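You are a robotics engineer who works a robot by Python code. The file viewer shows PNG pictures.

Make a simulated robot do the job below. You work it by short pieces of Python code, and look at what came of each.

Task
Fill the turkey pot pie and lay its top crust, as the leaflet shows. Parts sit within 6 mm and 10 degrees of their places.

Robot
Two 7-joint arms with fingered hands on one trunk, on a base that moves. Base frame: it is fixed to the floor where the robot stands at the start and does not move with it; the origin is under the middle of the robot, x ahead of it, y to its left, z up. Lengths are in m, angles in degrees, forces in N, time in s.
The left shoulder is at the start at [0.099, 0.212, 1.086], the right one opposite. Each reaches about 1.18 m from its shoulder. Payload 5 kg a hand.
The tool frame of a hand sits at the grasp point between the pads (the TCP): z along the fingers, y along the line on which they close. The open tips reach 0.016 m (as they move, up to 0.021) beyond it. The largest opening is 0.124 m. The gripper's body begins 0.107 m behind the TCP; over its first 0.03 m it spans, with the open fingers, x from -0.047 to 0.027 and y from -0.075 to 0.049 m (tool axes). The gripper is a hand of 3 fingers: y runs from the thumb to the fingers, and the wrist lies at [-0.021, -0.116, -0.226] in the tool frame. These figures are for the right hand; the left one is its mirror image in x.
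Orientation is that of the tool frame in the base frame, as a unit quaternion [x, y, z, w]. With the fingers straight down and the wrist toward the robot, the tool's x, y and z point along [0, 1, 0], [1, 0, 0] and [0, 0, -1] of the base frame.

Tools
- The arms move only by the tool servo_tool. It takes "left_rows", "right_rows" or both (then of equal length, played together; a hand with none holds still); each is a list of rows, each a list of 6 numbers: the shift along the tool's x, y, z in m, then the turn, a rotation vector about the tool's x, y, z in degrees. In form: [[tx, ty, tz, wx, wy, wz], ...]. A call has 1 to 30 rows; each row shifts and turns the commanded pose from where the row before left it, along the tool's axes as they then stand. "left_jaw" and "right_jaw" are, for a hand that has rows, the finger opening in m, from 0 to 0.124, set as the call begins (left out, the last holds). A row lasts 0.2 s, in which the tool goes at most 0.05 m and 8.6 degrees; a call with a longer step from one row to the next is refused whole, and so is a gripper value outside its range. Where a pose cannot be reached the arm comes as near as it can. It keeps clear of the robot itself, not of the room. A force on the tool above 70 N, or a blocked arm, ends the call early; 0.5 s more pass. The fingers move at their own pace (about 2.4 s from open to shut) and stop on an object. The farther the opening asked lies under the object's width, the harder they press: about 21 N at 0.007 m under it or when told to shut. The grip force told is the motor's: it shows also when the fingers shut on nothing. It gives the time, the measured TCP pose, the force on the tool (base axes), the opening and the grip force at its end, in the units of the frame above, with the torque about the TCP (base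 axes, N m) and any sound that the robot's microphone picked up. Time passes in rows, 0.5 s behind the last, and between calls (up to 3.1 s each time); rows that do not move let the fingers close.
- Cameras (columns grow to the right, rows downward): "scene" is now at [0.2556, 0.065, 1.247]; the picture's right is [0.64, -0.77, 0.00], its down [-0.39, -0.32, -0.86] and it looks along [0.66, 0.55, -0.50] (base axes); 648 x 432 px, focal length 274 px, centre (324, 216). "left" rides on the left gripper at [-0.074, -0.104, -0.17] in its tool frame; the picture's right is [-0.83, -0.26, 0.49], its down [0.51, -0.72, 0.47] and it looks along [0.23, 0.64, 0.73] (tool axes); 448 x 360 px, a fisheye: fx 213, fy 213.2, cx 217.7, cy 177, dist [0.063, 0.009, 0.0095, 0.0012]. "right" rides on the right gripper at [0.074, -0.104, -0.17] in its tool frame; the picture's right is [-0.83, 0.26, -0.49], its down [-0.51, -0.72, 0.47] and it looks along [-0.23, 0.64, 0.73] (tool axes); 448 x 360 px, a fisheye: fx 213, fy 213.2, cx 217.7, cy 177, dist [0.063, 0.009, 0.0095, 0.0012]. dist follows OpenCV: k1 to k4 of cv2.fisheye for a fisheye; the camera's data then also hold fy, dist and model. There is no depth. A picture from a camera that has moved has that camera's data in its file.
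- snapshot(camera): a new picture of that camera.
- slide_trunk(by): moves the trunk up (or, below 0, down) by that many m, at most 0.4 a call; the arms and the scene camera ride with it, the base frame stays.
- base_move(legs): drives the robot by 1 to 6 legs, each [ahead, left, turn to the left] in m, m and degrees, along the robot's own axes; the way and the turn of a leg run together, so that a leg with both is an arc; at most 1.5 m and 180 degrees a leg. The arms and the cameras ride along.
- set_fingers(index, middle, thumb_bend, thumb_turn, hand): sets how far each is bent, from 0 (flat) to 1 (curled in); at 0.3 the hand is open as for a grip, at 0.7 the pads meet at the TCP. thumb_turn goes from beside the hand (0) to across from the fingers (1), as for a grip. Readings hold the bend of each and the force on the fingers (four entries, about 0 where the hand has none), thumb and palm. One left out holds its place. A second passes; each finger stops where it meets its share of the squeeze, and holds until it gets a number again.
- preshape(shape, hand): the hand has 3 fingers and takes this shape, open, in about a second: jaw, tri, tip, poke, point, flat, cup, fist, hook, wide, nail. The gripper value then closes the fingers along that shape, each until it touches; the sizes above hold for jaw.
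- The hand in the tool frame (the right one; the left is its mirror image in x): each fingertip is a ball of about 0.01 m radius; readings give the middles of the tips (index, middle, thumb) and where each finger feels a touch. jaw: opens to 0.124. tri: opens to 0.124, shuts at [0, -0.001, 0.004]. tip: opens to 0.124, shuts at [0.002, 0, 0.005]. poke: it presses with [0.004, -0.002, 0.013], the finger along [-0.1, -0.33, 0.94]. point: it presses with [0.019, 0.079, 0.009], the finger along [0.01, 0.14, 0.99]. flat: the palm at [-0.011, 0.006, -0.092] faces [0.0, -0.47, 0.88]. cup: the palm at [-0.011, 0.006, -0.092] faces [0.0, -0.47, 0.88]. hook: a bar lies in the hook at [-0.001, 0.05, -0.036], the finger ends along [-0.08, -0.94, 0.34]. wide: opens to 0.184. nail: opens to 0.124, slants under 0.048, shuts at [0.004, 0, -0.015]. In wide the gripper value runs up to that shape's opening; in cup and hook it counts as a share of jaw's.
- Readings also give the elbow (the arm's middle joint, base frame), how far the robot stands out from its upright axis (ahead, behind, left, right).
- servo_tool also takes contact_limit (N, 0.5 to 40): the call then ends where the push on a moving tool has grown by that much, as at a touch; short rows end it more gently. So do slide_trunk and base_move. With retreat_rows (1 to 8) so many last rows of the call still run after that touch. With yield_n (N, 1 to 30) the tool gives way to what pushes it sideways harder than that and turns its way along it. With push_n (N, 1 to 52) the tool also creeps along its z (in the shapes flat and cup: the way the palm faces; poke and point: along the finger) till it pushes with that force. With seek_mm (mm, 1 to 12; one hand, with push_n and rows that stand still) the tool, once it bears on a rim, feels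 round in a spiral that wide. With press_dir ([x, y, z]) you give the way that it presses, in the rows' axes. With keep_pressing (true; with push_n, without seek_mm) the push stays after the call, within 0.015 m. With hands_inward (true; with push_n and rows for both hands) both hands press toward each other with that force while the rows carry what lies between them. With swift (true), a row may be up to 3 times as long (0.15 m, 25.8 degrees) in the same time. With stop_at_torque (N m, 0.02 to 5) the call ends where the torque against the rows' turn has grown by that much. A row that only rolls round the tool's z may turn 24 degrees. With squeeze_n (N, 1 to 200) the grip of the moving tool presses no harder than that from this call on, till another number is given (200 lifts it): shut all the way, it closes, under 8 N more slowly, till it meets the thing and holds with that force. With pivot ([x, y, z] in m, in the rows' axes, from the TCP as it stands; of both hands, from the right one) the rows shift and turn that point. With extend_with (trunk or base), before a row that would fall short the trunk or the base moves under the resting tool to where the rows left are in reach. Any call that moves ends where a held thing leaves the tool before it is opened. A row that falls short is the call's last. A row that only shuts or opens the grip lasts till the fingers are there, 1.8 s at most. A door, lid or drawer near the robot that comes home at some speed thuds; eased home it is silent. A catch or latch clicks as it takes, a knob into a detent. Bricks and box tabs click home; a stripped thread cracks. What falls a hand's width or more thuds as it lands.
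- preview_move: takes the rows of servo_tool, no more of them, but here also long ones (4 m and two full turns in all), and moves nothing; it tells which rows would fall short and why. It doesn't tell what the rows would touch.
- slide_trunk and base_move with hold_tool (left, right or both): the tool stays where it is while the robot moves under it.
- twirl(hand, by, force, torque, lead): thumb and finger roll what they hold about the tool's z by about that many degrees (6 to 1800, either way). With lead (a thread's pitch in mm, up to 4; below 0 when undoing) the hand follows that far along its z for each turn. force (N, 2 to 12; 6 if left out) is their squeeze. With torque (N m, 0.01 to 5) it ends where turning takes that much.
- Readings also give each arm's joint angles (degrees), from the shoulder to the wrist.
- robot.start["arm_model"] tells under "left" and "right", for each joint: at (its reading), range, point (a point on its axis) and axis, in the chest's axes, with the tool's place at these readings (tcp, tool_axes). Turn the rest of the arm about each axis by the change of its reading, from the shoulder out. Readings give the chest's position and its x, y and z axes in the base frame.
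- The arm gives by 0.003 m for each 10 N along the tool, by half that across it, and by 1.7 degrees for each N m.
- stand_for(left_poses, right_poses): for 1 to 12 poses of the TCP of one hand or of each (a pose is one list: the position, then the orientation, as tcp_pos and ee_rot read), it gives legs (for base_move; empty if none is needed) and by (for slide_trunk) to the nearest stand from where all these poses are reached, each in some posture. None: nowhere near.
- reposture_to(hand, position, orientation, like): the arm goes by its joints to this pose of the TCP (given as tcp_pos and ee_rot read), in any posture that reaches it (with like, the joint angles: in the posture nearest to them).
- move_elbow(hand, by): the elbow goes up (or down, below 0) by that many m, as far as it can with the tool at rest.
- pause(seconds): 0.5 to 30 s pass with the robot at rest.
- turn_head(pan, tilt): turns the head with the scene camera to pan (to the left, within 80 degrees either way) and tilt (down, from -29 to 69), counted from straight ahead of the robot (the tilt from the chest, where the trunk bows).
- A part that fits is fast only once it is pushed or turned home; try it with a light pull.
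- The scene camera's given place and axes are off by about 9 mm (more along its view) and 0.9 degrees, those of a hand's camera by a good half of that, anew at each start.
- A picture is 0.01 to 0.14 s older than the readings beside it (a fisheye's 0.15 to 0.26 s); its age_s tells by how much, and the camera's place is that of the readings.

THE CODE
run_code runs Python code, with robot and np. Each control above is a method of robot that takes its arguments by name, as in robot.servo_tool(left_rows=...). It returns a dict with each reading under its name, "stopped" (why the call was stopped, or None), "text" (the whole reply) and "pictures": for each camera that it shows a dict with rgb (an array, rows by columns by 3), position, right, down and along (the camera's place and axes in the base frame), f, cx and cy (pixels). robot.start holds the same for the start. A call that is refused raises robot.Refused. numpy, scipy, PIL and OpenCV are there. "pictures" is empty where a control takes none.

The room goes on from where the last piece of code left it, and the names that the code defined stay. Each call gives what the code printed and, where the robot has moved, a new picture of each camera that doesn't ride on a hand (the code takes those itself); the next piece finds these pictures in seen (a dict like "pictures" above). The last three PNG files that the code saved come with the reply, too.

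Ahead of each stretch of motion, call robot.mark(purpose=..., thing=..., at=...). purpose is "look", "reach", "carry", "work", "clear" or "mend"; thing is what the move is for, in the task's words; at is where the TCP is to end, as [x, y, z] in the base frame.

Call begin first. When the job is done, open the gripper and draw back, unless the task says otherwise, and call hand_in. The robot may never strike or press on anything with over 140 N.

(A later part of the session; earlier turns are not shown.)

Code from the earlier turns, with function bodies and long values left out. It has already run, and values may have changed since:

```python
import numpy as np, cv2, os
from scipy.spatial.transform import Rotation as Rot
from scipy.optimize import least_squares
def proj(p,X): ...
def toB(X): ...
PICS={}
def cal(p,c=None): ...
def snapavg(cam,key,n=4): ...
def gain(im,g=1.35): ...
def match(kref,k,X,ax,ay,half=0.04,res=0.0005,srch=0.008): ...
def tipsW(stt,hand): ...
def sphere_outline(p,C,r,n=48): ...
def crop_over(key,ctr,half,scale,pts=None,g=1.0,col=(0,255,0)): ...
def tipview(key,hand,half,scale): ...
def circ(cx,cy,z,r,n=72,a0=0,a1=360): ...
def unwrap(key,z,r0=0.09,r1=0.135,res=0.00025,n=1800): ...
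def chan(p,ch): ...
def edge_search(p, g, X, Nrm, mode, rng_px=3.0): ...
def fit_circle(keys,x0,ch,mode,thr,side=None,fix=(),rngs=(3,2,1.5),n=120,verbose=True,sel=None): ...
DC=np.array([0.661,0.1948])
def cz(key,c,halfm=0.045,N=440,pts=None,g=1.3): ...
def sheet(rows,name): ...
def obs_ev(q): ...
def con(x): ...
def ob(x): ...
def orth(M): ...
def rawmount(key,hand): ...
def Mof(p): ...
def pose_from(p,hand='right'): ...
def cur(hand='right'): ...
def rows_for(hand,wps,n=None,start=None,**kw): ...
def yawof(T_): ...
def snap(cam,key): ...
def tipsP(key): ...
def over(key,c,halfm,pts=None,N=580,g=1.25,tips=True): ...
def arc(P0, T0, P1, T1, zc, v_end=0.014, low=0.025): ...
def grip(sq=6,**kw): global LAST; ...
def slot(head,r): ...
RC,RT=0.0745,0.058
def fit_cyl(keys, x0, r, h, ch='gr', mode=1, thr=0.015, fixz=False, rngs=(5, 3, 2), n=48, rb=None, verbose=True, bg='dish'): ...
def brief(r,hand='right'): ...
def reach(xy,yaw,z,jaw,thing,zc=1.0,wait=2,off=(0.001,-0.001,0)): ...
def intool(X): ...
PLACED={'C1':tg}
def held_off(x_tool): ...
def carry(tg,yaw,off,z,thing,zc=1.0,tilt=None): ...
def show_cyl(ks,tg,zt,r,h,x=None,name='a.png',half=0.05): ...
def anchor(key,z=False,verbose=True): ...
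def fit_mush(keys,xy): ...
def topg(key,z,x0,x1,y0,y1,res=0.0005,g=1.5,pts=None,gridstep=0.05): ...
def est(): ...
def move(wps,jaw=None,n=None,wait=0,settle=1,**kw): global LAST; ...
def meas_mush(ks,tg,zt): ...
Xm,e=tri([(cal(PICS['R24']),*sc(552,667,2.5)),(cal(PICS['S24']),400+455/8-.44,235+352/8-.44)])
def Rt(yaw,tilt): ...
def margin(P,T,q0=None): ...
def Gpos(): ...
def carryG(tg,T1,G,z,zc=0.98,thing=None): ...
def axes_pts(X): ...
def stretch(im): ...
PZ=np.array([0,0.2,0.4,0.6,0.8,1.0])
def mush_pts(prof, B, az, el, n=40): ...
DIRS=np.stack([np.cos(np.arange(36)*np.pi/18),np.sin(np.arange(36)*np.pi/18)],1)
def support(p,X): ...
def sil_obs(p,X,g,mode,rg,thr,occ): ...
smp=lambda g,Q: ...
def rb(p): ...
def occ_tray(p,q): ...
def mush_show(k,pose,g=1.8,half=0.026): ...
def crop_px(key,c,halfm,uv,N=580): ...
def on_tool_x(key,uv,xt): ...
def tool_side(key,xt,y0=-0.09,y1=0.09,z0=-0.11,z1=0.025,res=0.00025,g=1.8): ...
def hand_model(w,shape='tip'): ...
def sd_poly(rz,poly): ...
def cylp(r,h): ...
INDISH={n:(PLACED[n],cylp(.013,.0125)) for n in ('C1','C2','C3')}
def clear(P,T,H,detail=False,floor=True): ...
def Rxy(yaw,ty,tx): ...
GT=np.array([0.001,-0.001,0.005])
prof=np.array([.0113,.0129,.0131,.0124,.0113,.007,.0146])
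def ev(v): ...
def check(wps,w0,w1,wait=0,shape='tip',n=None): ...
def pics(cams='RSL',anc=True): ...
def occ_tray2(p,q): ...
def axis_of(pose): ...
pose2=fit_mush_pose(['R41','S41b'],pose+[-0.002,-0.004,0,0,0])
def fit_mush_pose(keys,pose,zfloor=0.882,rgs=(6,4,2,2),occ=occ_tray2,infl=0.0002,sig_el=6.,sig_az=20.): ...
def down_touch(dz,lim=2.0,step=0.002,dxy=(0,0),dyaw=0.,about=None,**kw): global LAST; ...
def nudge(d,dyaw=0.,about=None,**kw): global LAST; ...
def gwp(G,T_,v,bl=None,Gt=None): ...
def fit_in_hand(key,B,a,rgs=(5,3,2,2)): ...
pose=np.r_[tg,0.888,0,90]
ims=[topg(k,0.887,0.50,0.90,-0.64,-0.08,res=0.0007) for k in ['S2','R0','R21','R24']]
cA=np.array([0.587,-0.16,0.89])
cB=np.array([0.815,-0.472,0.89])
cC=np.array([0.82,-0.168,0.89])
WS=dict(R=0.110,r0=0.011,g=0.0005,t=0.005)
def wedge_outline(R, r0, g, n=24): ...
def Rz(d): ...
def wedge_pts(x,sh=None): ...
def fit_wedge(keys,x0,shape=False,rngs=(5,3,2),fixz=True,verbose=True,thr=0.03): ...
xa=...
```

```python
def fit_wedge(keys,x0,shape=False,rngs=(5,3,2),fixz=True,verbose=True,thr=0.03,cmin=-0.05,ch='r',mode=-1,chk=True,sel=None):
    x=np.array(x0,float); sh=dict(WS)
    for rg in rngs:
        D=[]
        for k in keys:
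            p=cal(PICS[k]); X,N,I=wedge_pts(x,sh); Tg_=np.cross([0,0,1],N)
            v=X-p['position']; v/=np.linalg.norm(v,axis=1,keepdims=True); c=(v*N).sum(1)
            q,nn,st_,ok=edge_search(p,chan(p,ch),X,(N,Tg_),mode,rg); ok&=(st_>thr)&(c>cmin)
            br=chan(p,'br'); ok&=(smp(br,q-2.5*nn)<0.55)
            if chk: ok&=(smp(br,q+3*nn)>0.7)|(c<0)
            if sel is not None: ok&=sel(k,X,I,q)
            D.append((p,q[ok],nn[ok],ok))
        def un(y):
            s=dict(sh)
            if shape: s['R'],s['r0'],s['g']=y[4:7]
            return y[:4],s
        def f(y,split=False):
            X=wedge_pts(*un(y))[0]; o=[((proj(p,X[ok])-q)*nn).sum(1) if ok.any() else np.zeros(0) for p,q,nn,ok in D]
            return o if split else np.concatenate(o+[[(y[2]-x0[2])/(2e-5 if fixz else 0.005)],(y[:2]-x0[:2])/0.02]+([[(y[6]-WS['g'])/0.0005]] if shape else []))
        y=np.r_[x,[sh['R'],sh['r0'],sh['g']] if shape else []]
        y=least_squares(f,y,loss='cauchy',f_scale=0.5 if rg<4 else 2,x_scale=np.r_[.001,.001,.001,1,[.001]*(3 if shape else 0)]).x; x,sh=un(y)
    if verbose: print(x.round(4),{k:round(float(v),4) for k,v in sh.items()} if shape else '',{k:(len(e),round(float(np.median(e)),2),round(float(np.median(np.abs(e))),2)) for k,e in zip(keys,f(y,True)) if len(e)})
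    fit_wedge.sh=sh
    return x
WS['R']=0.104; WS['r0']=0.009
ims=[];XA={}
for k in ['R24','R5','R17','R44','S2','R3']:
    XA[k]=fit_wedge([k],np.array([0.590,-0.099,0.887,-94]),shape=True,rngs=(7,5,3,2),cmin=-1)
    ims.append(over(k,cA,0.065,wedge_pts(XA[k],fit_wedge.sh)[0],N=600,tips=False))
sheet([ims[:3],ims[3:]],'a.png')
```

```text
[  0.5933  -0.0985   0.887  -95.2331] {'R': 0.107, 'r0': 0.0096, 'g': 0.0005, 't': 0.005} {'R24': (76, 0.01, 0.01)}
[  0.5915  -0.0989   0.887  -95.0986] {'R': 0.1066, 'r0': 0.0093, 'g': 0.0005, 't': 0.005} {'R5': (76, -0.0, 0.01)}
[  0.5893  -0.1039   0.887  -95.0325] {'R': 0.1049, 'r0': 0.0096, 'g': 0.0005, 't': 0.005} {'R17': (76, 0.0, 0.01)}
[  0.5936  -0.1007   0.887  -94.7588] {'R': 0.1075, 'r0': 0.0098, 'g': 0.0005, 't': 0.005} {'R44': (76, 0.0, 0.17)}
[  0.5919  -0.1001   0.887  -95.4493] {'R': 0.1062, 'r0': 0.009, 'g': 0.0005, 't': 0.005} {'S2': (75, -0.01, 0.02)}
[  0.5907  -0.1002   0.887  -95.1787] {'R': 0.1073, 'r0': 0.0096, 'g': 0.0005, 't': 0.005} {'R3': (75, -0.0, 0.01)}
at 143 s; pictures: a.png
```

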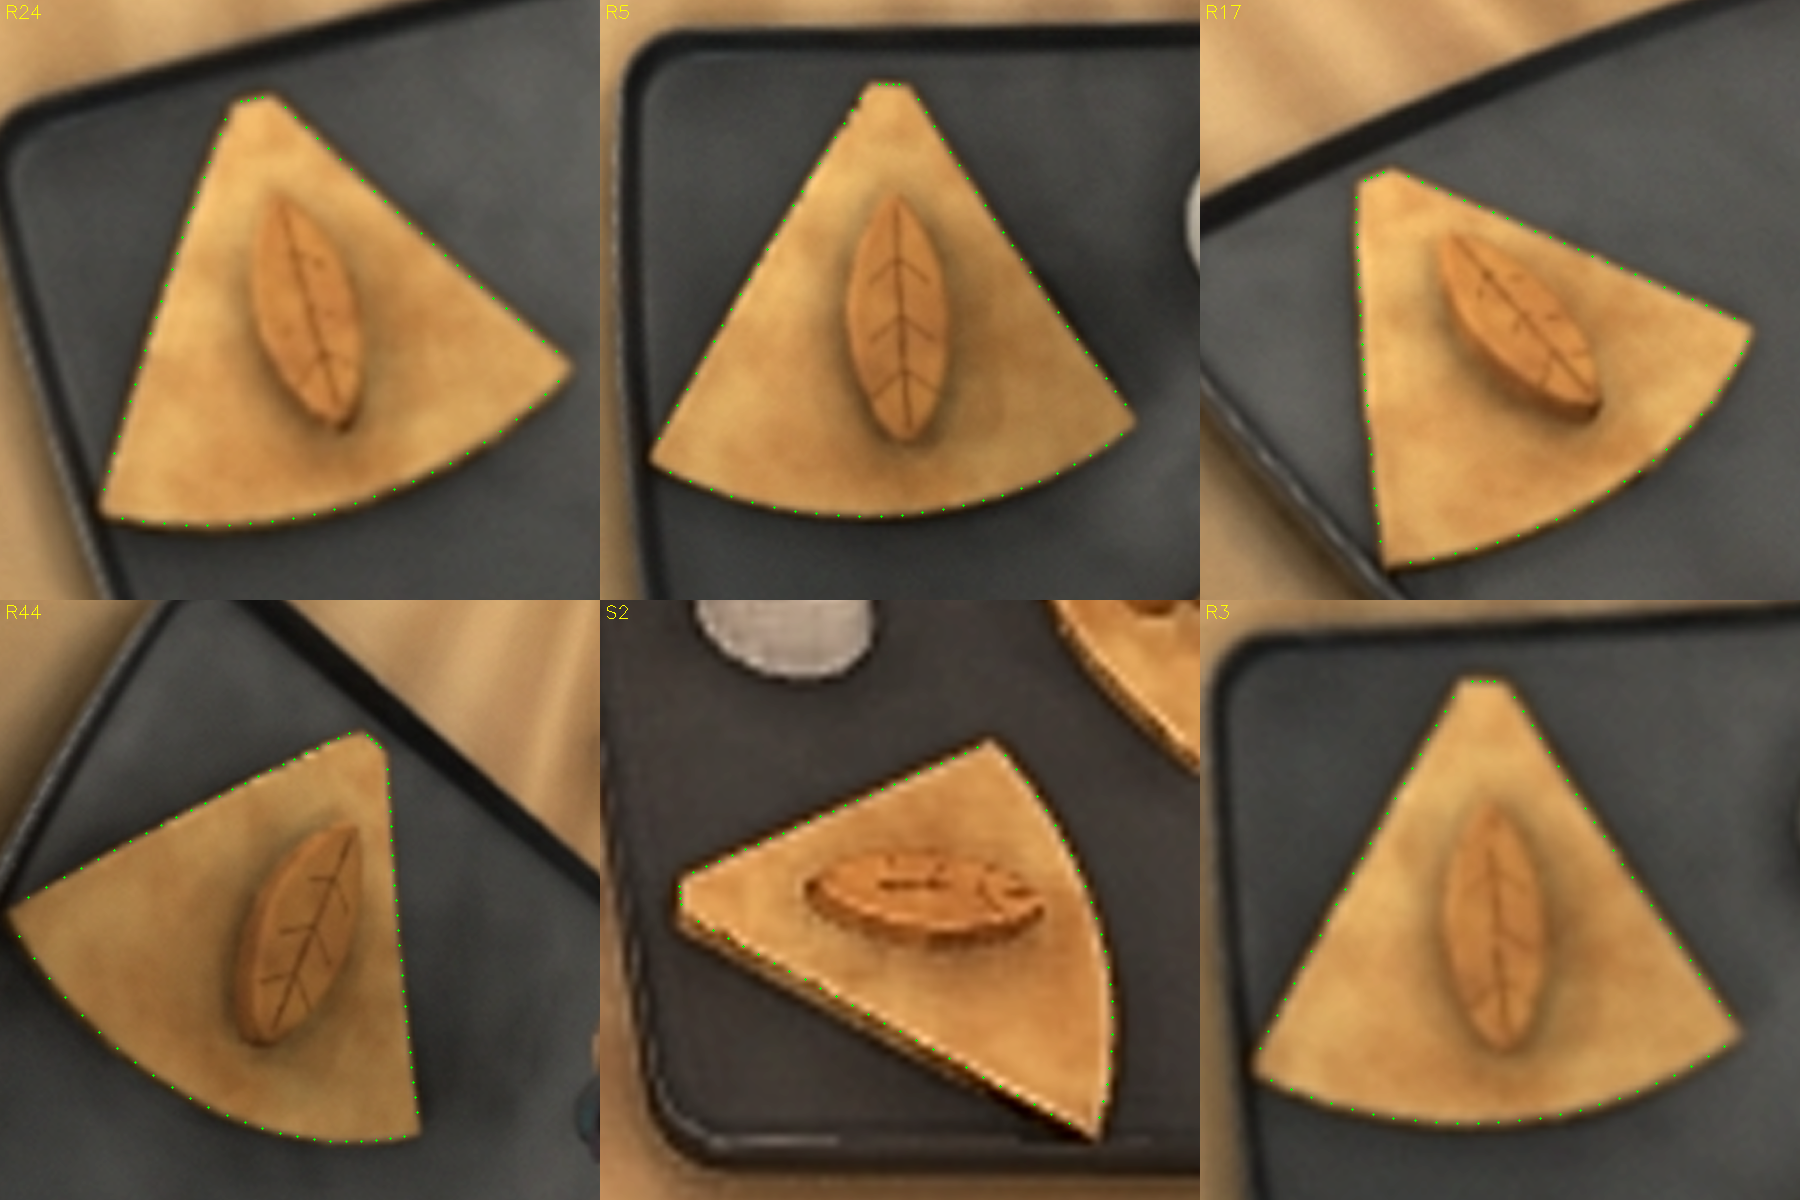

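```python
WS.update(R=0.1085,r0=0.011,g=0.0012)
def rect(k,x,dz,u0=-0.005,u1=0.115,v=0.06,res=0.0002,g=1.4,grid=True):
    p=cal(PICS[k]); U,V=np.meshgrid(np.arange(u0,u1,res),np.arange(v,-v,-res))
    X=np.stack([U.ravel(),V.ravel(),0*U.ravel()+dz],1)@Rz(x[3]).T+x[:3]; q=proj(p,X).astype(np.float32)
    im=gain(cv2.remap(np.ascontiguousarray(p['rgb']),q[:,0].reshape(U.shape),q[:,1].reshape(U.shape),cv2.INTER_CUBIC),g)
    if grid:
        for a in np.arange(np.ceil(u0/0.01)*0.01,u1,0.01):
            for b in np.arange(-0.05,0.051,0.01):
                cv2.circle(im,(int(round((a-u0)/res)),int(round((v-b)/res))),1,(0,255,255) if abs(b)>1e-6 else (0,255,0),-1)
            cv2.putText(im,'%d'%round(a*1000),(int((a-u0)/res)-8,12),0,0.4,(255,255,255))
    cv2.putText(im,'%s %.1f'%(k,dz*1000),(5,32),0,0.5,(255,255,0))
    return im
for k in XA: XA[k]=fit_wedge([k],XA[k]+[0,0.0014,0,0],rngs=(4,3,2),cmin=-1,fixz=False)
sheet([[rect(k,XA[k],dz,0.02,0.11,0.025) for k in ['R5','R44','R17','S2']] for dz in (0.008,0.010,0.012,0.014)],'a.png')
```

```text
[  0.5934  -0.0968   0.8864 -95.2168]  {'R24': (76, -0.01, 0.01)}
[  0.5917  -0.0971   0.8861 -95.1101]  {'R5': (76, 0.01, 0.02)}
[  0.592   -0.0994   0.883  -95.0456]  {'R17': (76, 0.01, 0.01)}
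[  0.5936  -0.0997   0.8873 -94.7909]  {'R44': (76, -0.0, 0.19)}
[  0.5942  -0.0991   0.884  -95.3536]  {'S2': (76, 0.01, 0.02)}
[  0.5909  -0.0989   0.8874 -95.1972]  {'R3': (75, -0.0, 0.01)}
at 143 s; pictures: a.png
```

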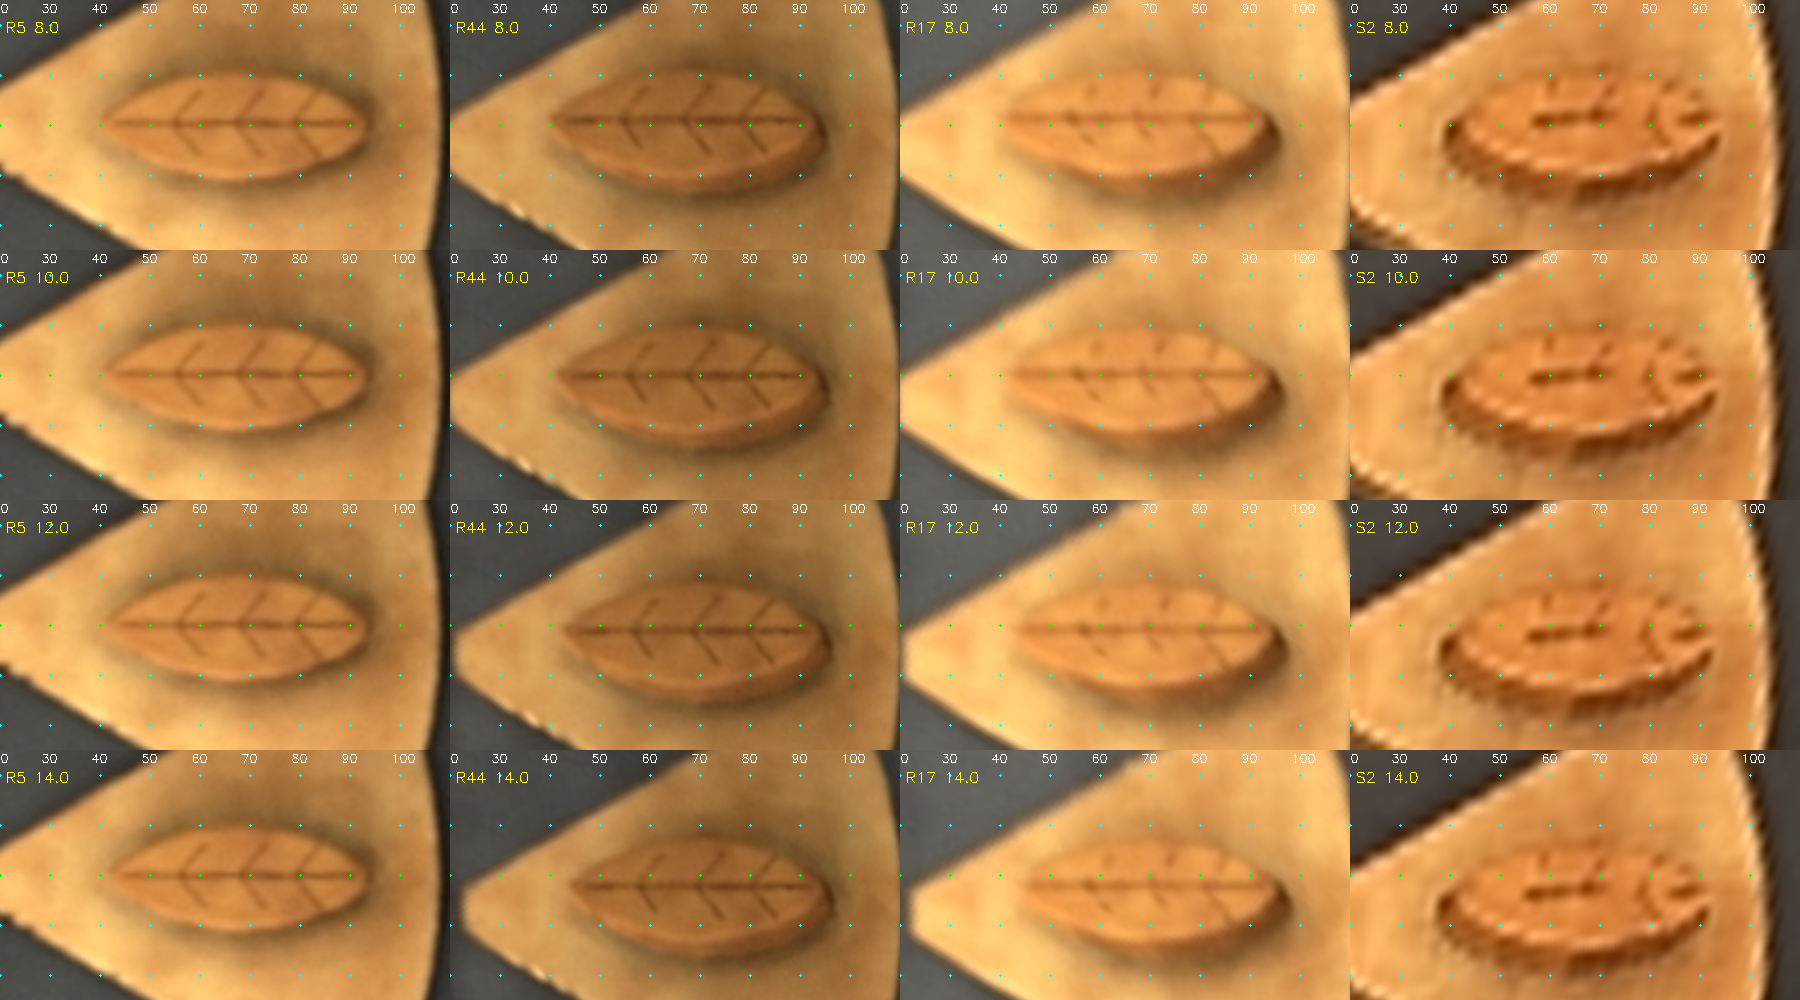

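```python
W0={'LA':[0.5922,-0.098,0.887,-95.1],'LB':[0.738,-0.468,0.887,-3],'LC':[0.747,-0.166,0.887,-1],'BD':[0.692,-0.334,0.887,94],'BE':[0.861,-0.397,0.887,178],'BF':[0.598,-0.459,0.887,-14]}
views={'LA':['S2','R24','R5'],'LB':['S2','R24','R0','R21'],'LC':['S2','R24','R36'],'BD':['S2','R24','R21','R14'],'BE':['S2','R24','R21','R14'],'BF':['S2','R0','R21']}
WG={};ims=[]
for n in W0:
    print(n); xs=[fit_wedge([k],np.array(W0[n]),rngs=(5,4,3,2) if k[0]=='R' else (4,3,2),cmin=-1) for k in views[n]]
    WG[n]=np.median(xs,0); ims.append(rect(views[n][1],xs[1],0.0,res=0.00025))
print(WG)
sheet([ims[:3],ims[3:]],'a.png')
```

```text
LA
[  0.5919  -0.098    0.887  -95.3882]  {'S2': (76, 0.2, 0.2)}
[  0.5934  -0.097    0.887  -95.1497]  {'R24': (76, 0.01, 0.02)}
[  0.5917  -0.0972   0.887  -95.1372]  {'R5': (76, 0.19, 0.19)}
LB
[ 0.7423 -0.4701  0.887  -1.093 ]  {'S2': (76, -0.02, 0.03)}
[ 0.7445 -0.4701  0.887  -0.6523]  {'R24': (76, -0.02, 0.19)}
[ 0.7403 -0.4704  0.887  -1.097 ]  {'R0': (76, -0.21, 0.21)}
[ 0.7401 -0.4719  0.887  -0.7549]  {'R21': (66, 0.02, 0.02)}
LC
[ 0.7472 -0.1664  0.887  -1.0877]  {'S2': (76, -0.01, 0.16)}
[ 0.7479 -0.1654  0.887  -0.7313]  {'R24': (71, -0.02, 0.04)}
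[ 0.747  -0.1677  0.887  -0.8348]  {'R36': (76, -0.03, 0.18)}
BD
[ 0.6926 -0.3364  0.887  96.7721]  {'S2': (76, -0.17, 0.2)}
[ 0.6951 -0.3351  0.887  97.1808]  {'R24': (76, -0.01, 0.18)}
[ 0.6921 -0.3384  0.887  96.935 ]  {'R21': (76, 0.0, 0.01)}
[ 0.6928 -0.3382  0.887  97.2384]  {'R14': (76, 0.25, 0.25)}
BE
[  0.8612  -0.3967   0.887  178.7005]  {'S2': (56, -0.0, 0.2)}
[  0.863   -0.3937   0.887  182.6082]  {'R24': (57, -0.19, 0.4)}
[  0.8595  -0.3975   0.887  179.7167]  {'R21': (76, 0.01, 0.03)}
[  0.8591  -0.3956   0.887  179.0134]  {'R14': (48, 0.01, 0.01)}
BF
[  0.6     -0.4572   0.887  -14.9126]  {'S2': (75, 0.0, 0.02)}
[  0.5988  -0.4576   0.887  -14.7773]  {'R0': (76, -0.22, 0.22)}
[  0.5986  -0.4581   0.887  -15.1054]  {'R21': (76, 0.21, 0.21)}
{'LA': array([  0.5919,  -0.0972,   0.887 , -95.1497]), 'LB': array([ 0.7413, -0.4702,  0.887 , -0.9239]), 'LC': array([ 0.7472, -0.1664,  0.887 , -0.8348]), 'BD': array([ 0.6927, -0.3373,  0.887 , 97.0579]), 'BE': array([  0.8603,  -0.3962,   0.887 , 179.365 ]), 'BF': array([  0.5988,  -0.4576,   0.887 , -14.9126])}
at 143 s; pictures: a.png
```

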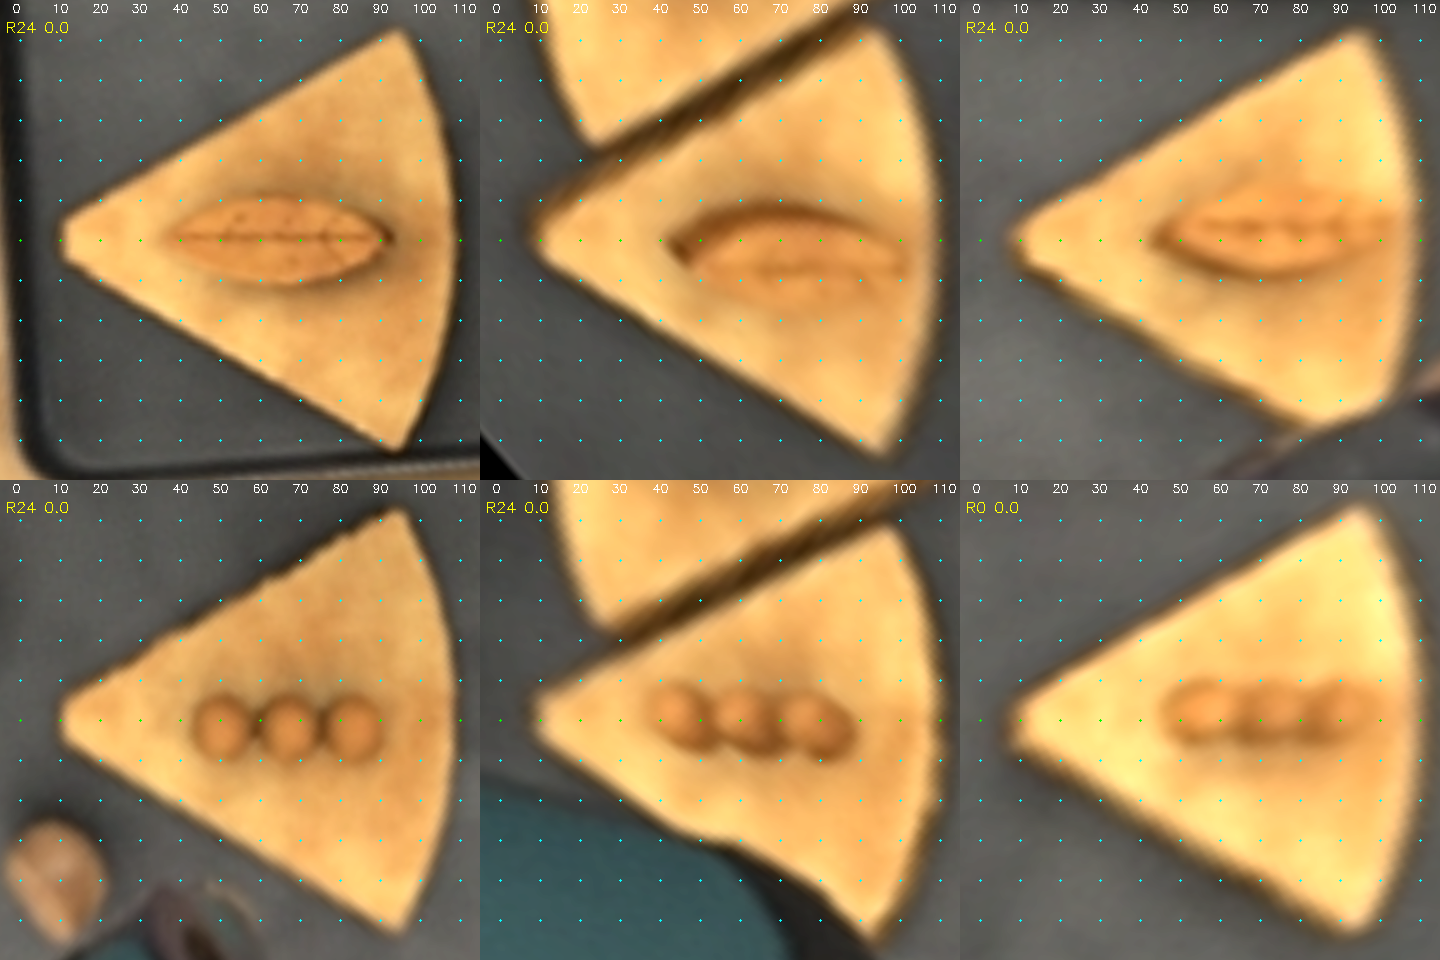

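```python
def knob(n,u=0.068,x=None):
    x=WG[n] if x is None else x
    return x[:2]+u*np.array([np.cos(np.radians(x[3])),np.sin(np.radians(x[3]))])
print(Xm,{n:knob(n).round(4) for n in WG})
for nm,G,yaw,ty in [('M3',Xm,41,45),('M3',Xm,41,50),('LA',np.r_[knob('LA'),0.905],-5,-55),('LA',np.r_[knob('LA'),0.905],15,-55),('LA',np.r_[knob('LA'),0.905],15,-65),('LA',np.r_[knob('LA'),0.905],-5,-65),('LA',np.r_[knob('LA'),0.905],-5,0),('LC',np.r_[knob('LC'),0.905],70,-55),('M2',[0.852,-0.59,0.896],37,0),('M2',[0.852,-0.59,0.896],37,25),('LB',np.r_[knob('LB'),0.905],70,0),('LB',np.r_[knob('LB'),0.905],89,0),('s120',np.r_[slot(120,RC),0.902],30,0),('s120',np.r_[slot(120,RC),0.902],30,-20),('s240',np.r_[slot(240,RC),0.902],-28,10),('s240',np.r_[slot(240,RC),0.902],-28,0)]:
    P_,T_,_=gwp(G,Rt(yaw,ty),0); print(nm,yaw,ty,margin(P_,T_))
sheet([[over(k,Xm,0.03,None,N=450,tips=False,g=1.8) for k in ['R24','R26','R27','R36']],[over(k,Xm,0.03,None,N=450,tips=False,g=1.8) for k in ['R41','R42','R43','R44']]],'a.png')
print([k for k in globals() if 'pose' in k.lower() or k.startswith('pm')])
```

```text
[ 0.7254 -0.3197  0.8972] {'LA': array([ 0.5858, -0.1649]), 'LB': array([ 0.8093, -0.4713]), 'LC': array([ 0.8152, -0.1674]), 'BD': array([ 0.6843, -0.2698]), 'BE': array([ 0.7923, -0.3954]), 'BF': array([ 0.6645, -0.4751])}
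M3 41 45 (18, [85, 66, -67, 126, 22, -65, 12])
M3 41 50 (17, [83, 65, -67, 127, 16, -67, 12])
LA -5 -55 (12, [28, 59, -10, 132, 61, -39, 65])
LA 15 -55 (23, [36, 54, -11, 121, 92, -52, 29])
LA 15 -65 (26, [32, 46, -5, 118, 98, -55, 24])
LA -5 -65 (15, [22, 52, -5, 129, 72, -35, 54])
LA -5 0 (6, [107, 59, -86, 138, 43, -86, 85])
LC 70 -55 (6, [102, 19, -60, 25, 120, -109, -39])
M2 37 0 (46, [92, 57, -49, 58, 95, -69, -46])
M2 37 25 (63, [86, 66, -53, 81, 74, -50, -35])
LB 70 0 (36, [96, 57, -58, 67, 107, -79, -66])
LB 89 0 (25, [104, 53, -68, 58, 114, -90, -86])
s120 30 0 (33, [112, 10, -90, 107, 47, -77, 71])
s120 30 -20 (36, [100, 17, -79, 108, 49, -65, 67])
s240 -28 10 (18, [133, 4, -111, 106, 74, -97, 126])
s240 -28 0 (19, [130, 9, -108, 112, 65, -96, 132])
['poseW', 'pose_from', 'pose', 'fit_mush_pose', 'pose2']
at 143 s; pictures: a.png
```

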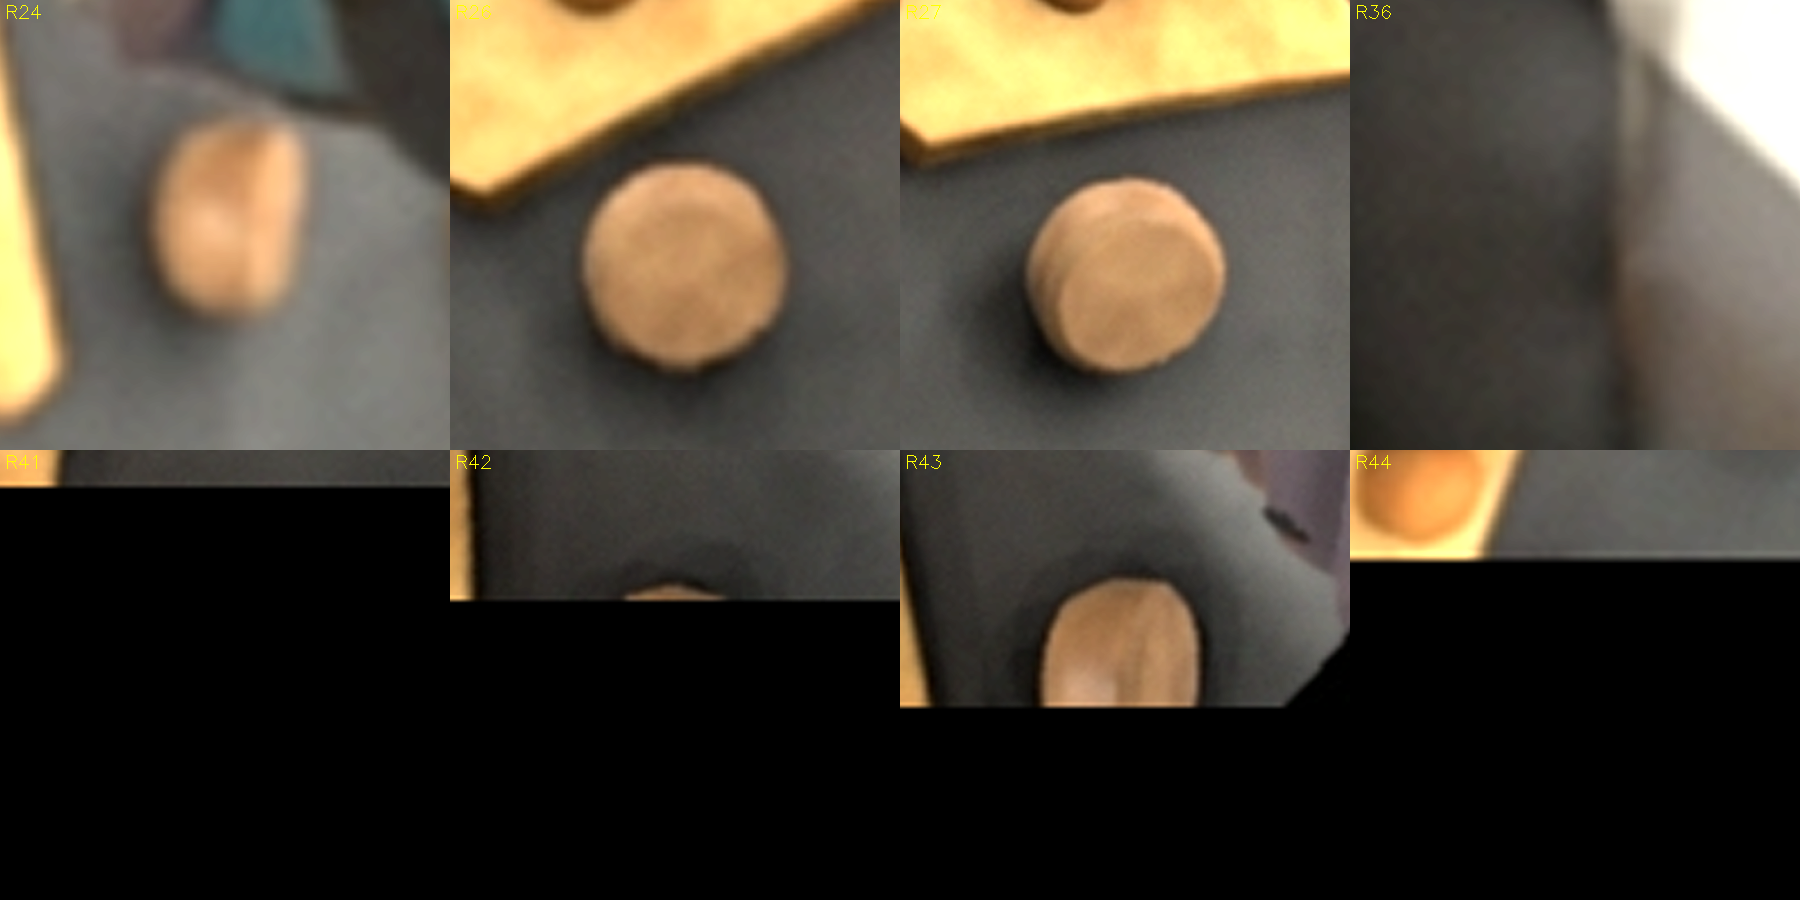

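```python
print(pose,pose2)
a0=np.array([0,0,0,131,-46.]); a0[:3]=Xm-axis_of(a0)*0.0066
res={}
for ks_ in (['R24'],['R26'],['R27'],['R28'],['R24','R26','R27']):
    res[tuple(ks_)]=pp=fit_mush_pose(ks_,a0,sig_el=3.); print('   band',(pp[:3]+axis_of(pp)*0.0055).round(4))
sheet([[mush_show(k,res[(k,)]) for k in ['R24','R26','R27']]],'a.png')
```

```text
[ 0.7355  0.1948  0.888   0.     90.    ] [  0.6757  -0.1582   0.8928 -44.0589  -1.5001]
[  0.7319  -0.3237   0.8982 110.7747 -45.7629] [(25, 0.47)]
   band [ 0.7305 -0.3201  0.8943]
[  0.7311  -0.3254   0.8982 129.0095 -46.0293] [(30, 0.15)]
   band [ 0.7287 -0.3224  0.8942]
[  0.7292  -0.3232   0.8982 136.6307 -46.0974] [(6, 0.7)]
   band [ 0.7264 -0.3206  0.8942]
[  0.732   -0.323    0.8982 114.8435 -45.4828] [(28, 0.19)]
   band [ 0.7304 -0.3195  0.8943]
[  0.7316  -0.3255   0.8978 117.2138 -47.0204] [(25, 0.95), (29, 0.99), (27, 0.76)]
   band [ 0.7299 -0.3222  0.8938]
at 143 s; pictures: a.png
```

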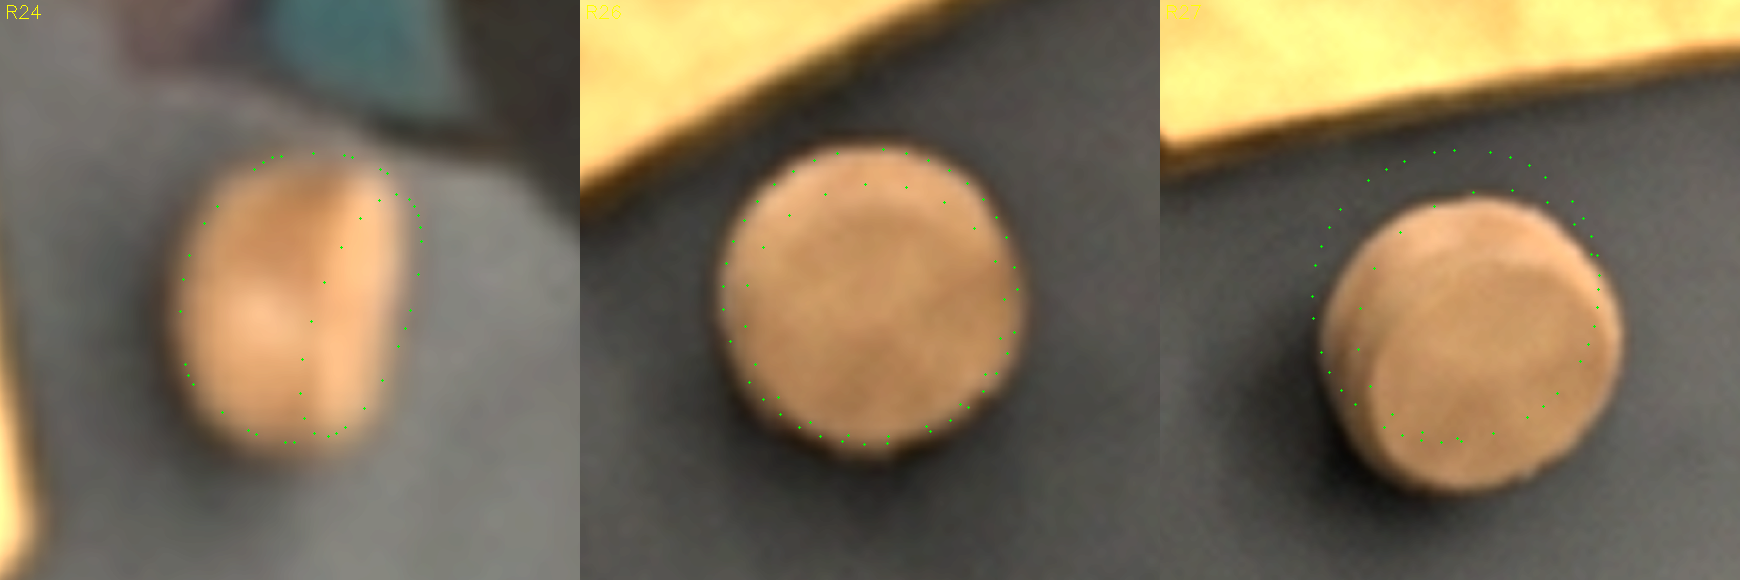

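```python
rows_=[]
for az in (112,121,130):
    r_=[]
    for k in ['R24','R26','R28','R30']:
        a1=np.array([0,0,0,az,-46.]); a1[:3]=np.array([0.7295,-0.321,0.8943])-axis_of(a1)*0.0055
        pp=fit_mush_pose([k],a1,sig_el=0.1,sig_az=0.1)
        X=mush_pts(prof,pp[:3],*pp[3:]); p=cal(PICS[k]); uv=proj(p,X); i=(uv@DIRS.T).argmax(0)
        im=over(k,X.mean(0),0.019,np.vstack([X[i],X[:40:2]]),tips=False,g=1.8,N=440); r_.append(im)
    rows_.append(r_)
sheet(rows_,'a.png')
```

```text
[  0.7321  -0.3237   0.8982 111.9999 -45.9997] [(23, 0.35)]
[  0.7302  -0.3261   0.8982 112.0001 -46.0003] [(30, 0.19)]
[  0.7319  -0.323    0.8982 112.0006 -45.9992] [(28, 0.28)]
[  0.7315  -0.3242   0.8979 112.0013 -45.9991] [(28, 0.37)]
[  0.7324  -0.3234   0.8982 120.9996 -45.9996] [(25, 0.47)]
[  0.7307  -0.3258   0.8982 121.0003 -46.    ] [(31, 0.16)]
[  0.7324  -0.3229   0.8984 120.9993 -46.0001] [(28, 0.26)]
[  0.732   -0.3241   0.8981 120.9999 -45.9995] [(28, 0.31)]
[  0.7328  -0.3229   0.8982 129.9997 -45.9999] [(25, 0.43)]
[  0.7312  -0.3253   0.8982 129.9998 -46.    ] [(30, 0.17)]
[  0.7329  -0.3226   0.8985 129.9996 -46.0001] [(28, 0.36)]
[  0.7325  -0.3237   0.8981 129.9998 -46.0003] [(27, 0.29)]
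at 143 s; pictures: a.png
```

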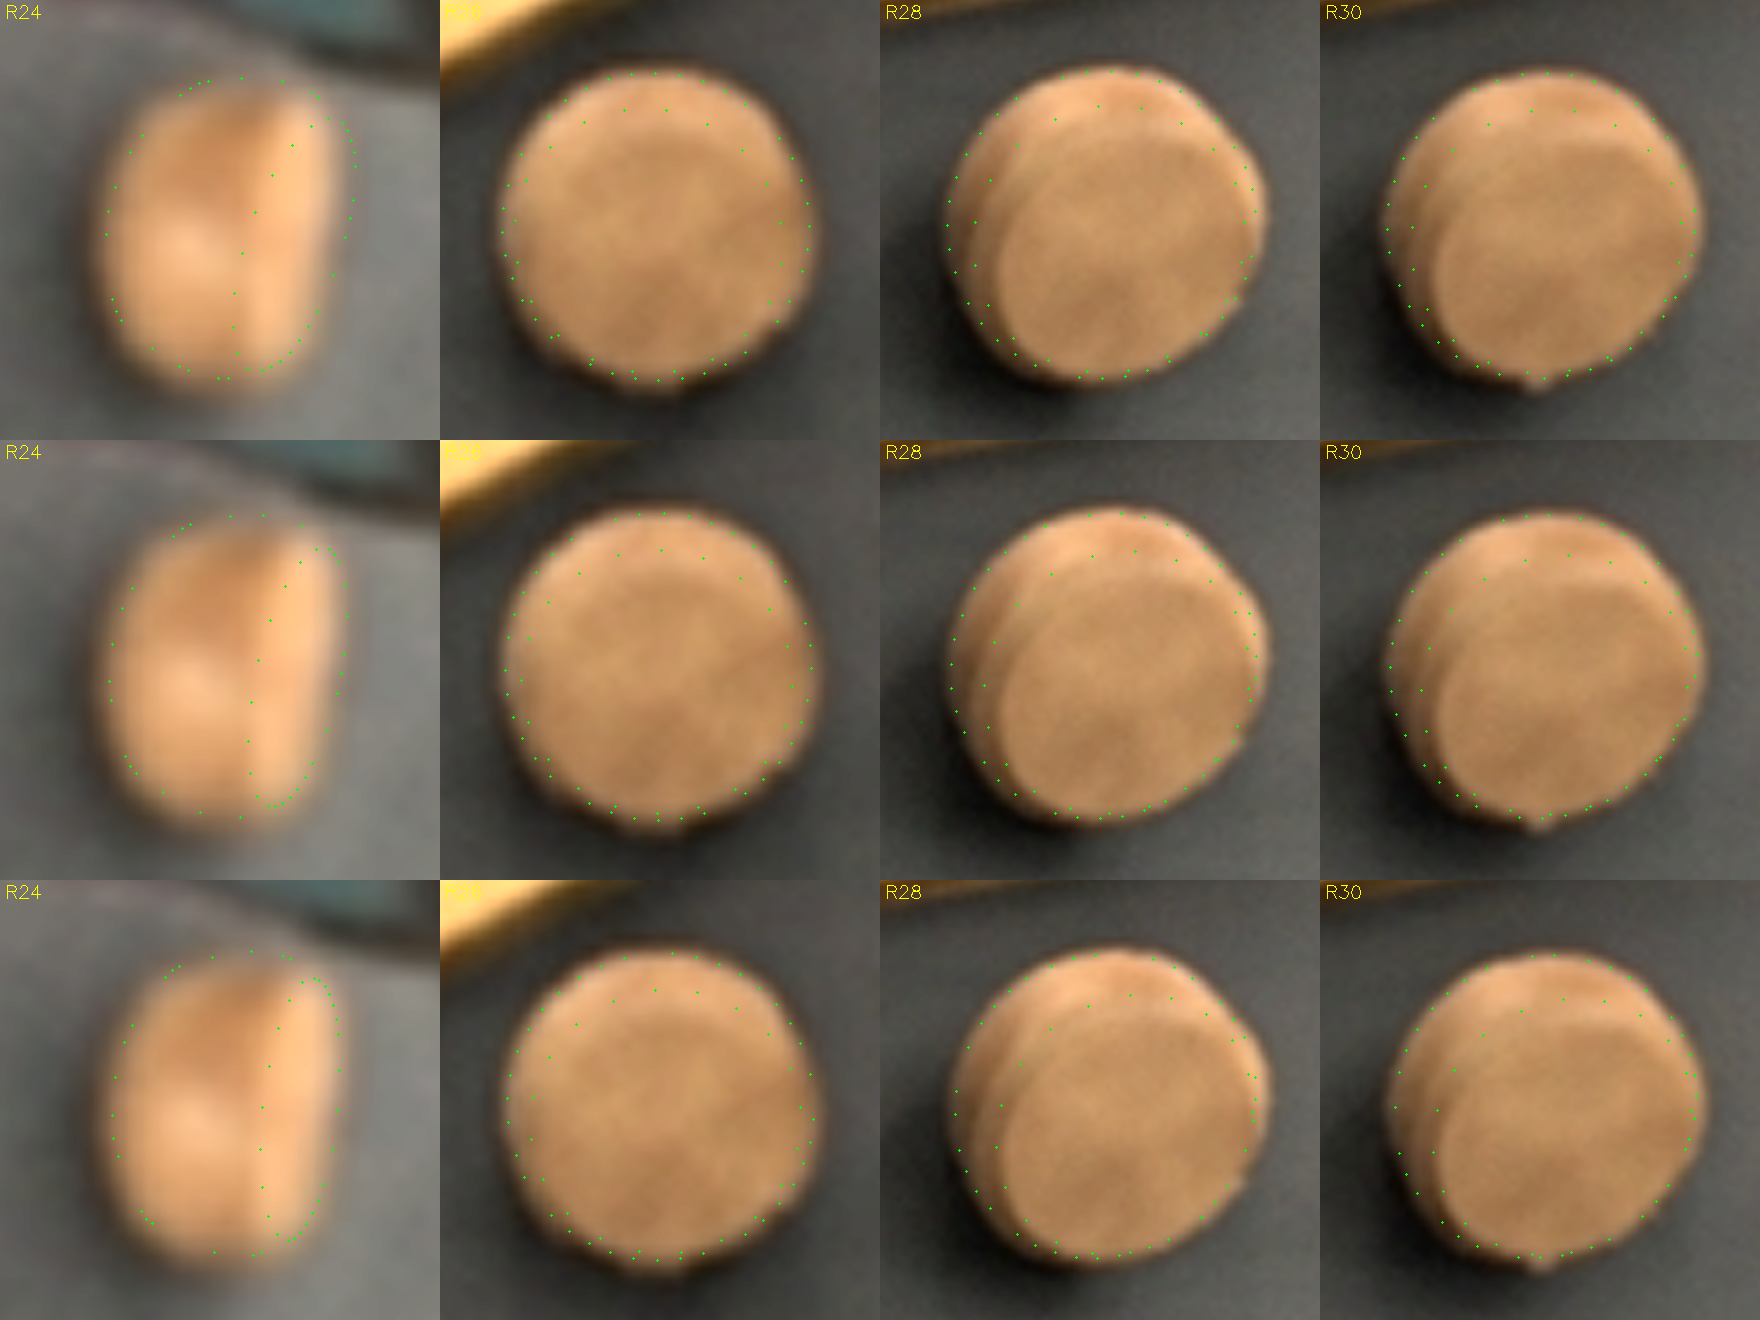

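```python
XB=np.array([0.7295,-0.321,0.8965])
P0,T0=est(); G0=P0+T0@GT; T1=Rt(34,45); G1=XB+[0,0,0.016]
wps=[gwp(G0+[0,0,0.012],T0,0.012,0.0001),gwp([G0[0]-0.005,G0[1],0.975],T0,0.04,0.025),gwp([0.675,-0.02,0.985],Rt(30,14),0.046,0.05),gwp([G1[0],G1[1],0.965],T1,0.046,0.03),gwp(G1+[0,0,0.015],T1,0.03,0.0001),gwp(G1,T1,0.010)]
check(wps,0.02,0.030,wait=2)
rows,Pq,Tq=rows_for('right',wps,start=est())
H=hand_model(0.03); print(min((np.linalg.norm((H[:,:3]@T_.T+P_)-np.c_[np.tile([0.74,-0.03],(len(H),1)),np.minimum((H[:,:3]@T_.T+P_)[:,2],0.96)],axis=1)-H[:,3]-0.022).min() for P_,T_ in zip(Pq,Tq)))
robot.mark(purpose='reach',thing='mushroom',at=toB(XB-T1@GT).tolist())
move(wps,jaw=0.030,wait=2)
ks=pics('RSL',anc=False); print(ks)
a1=np.array([0,0,0,124,-42.]); a1[:3]=np.array([0.7295,-0.321,0.8945])-axis_of(a1)*0.0055
sheet([[mush_show(k,a1,half=0.04) for k in ks[:2]]+[over(ks[2],np.r_[DC,0.89],0.11,np.vstack([circ(*PLACED[n],0.9,0.0128,24) for n in PLACED]),tips=False)]],'a.png')
```

```text
rows 17 {'wall': 3.2, 'funnel': 41.2, 'floor': 3.2, 'C1': 3.0, 'C2': 91.6, 'C3': 95.0, 'M1': 29.7}
0.012877743867094109
rows 20 t 148.4 stop  P [ 0.7268 -0.3183  0.9146] rd [ 0.7276 -0.3192  0.9139] yaw 33.7 F [0.  1.7 0.2] w 0.0298 ff [0.0, 0.0, 0.1, 0.0, 0.0, 0.0] q [91, 64, -71, 126, 22, -74, 18]
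    ['right_fingertips: [[0.0016, 0.0253, 0.005], [-0.0131, -0.0051, -0.0571], [-0.0001, -0.0256, 0.0036]]']
    err mm [-1.9 -0.2 -2.2] deg [-0.08  0.01 -0.3 ]
S50 [-0.2  0.3] L50 [-1.2  2.3] ['R50', 'S50', 'L50']
at 148 s; pictures: scene, a.png
```

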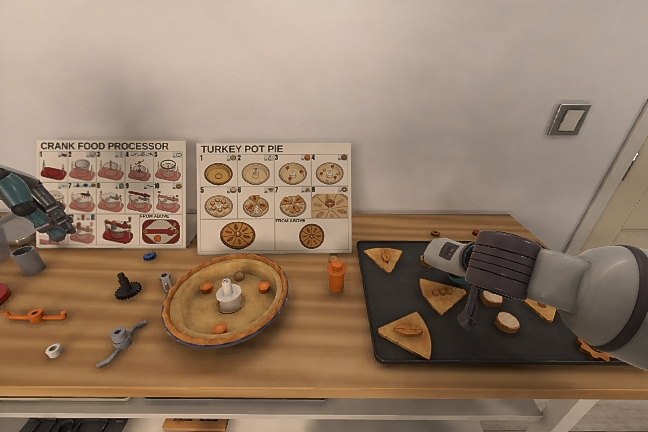

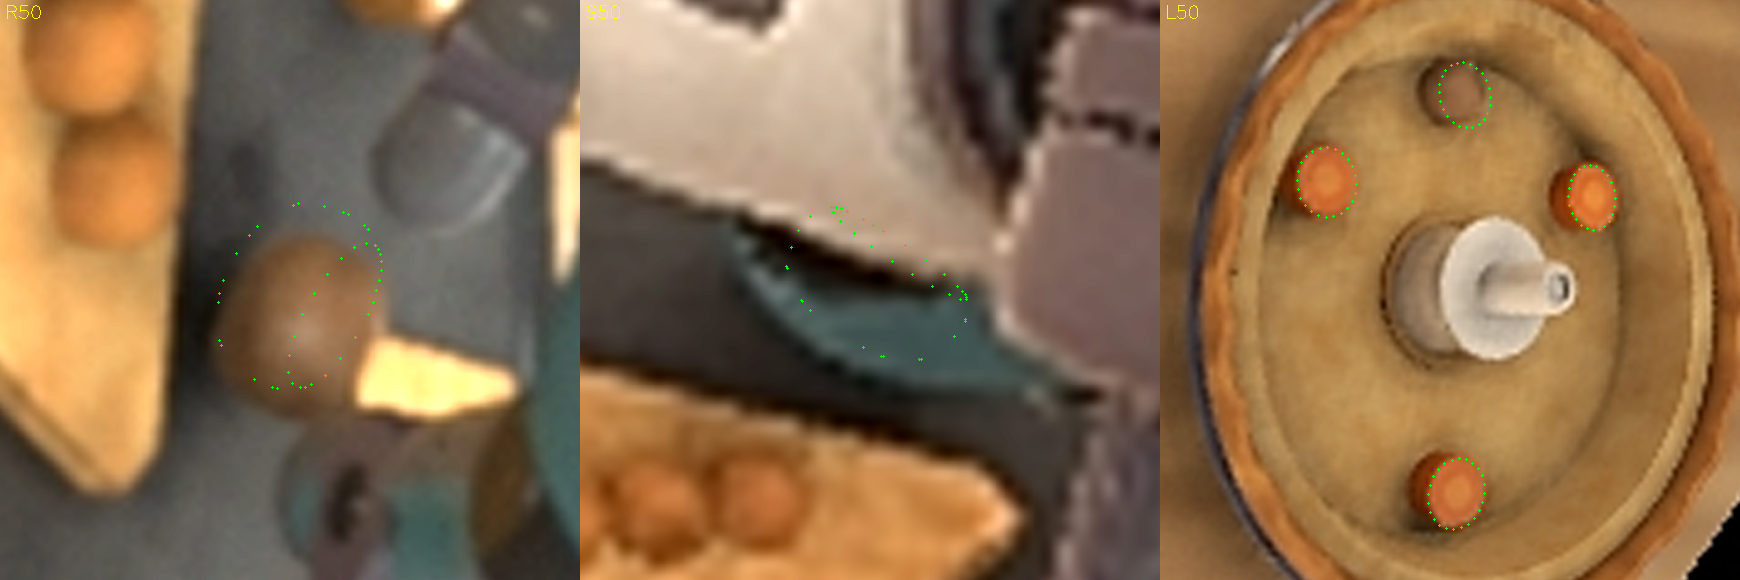

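```python
snapavg('right','R50b')
k='R50b'
xd=fit_wedge([k],WG['BD'],rngs=(6,4,3,2),cmin=-1,fixz=False); print(WG['BD'])
xd2=fit_wedge([k],WG['BD'],rngs=(6,4,3,2),cmin=-1,fixz=True)
pp=fit_mush_pose([k],a1,sig_el=2,sig_az=4,rgs=(8,5,3,2)); band=pp[:3]+axis_of(pp)*0.0055; print('band',band.round(4),'in tool',intool(band+[0,0,0.002]).round(4))
sheet([[over(k,XB,0.09,np.vstack([wedge_pts(WG['BD'])[0],wedge_pts(WG['BE'])[0]]),tips=True),mush_show(k,pp,half=0.04)]],'a.png')
```

```text
[ 0.6882 -0.3401  0.8907 96.7011]  {'R50b': (67, -0.0, 0.03)}
[ 0.6927 -0.3373  0.887  97.0579]
[ 0.6925 -0.3419  0.887  96.8857]  {'R50b': (69, -0.41, 0.76)}
[  0.7324  -0.3266   0.8981 122.6808 -41.6698] [(17, 0.7)]
band [ 0.7302 -0.3232  0.8945] in tool [0.0086 0.0001 0.017 ]
at 148 s; pictures: a.png
```

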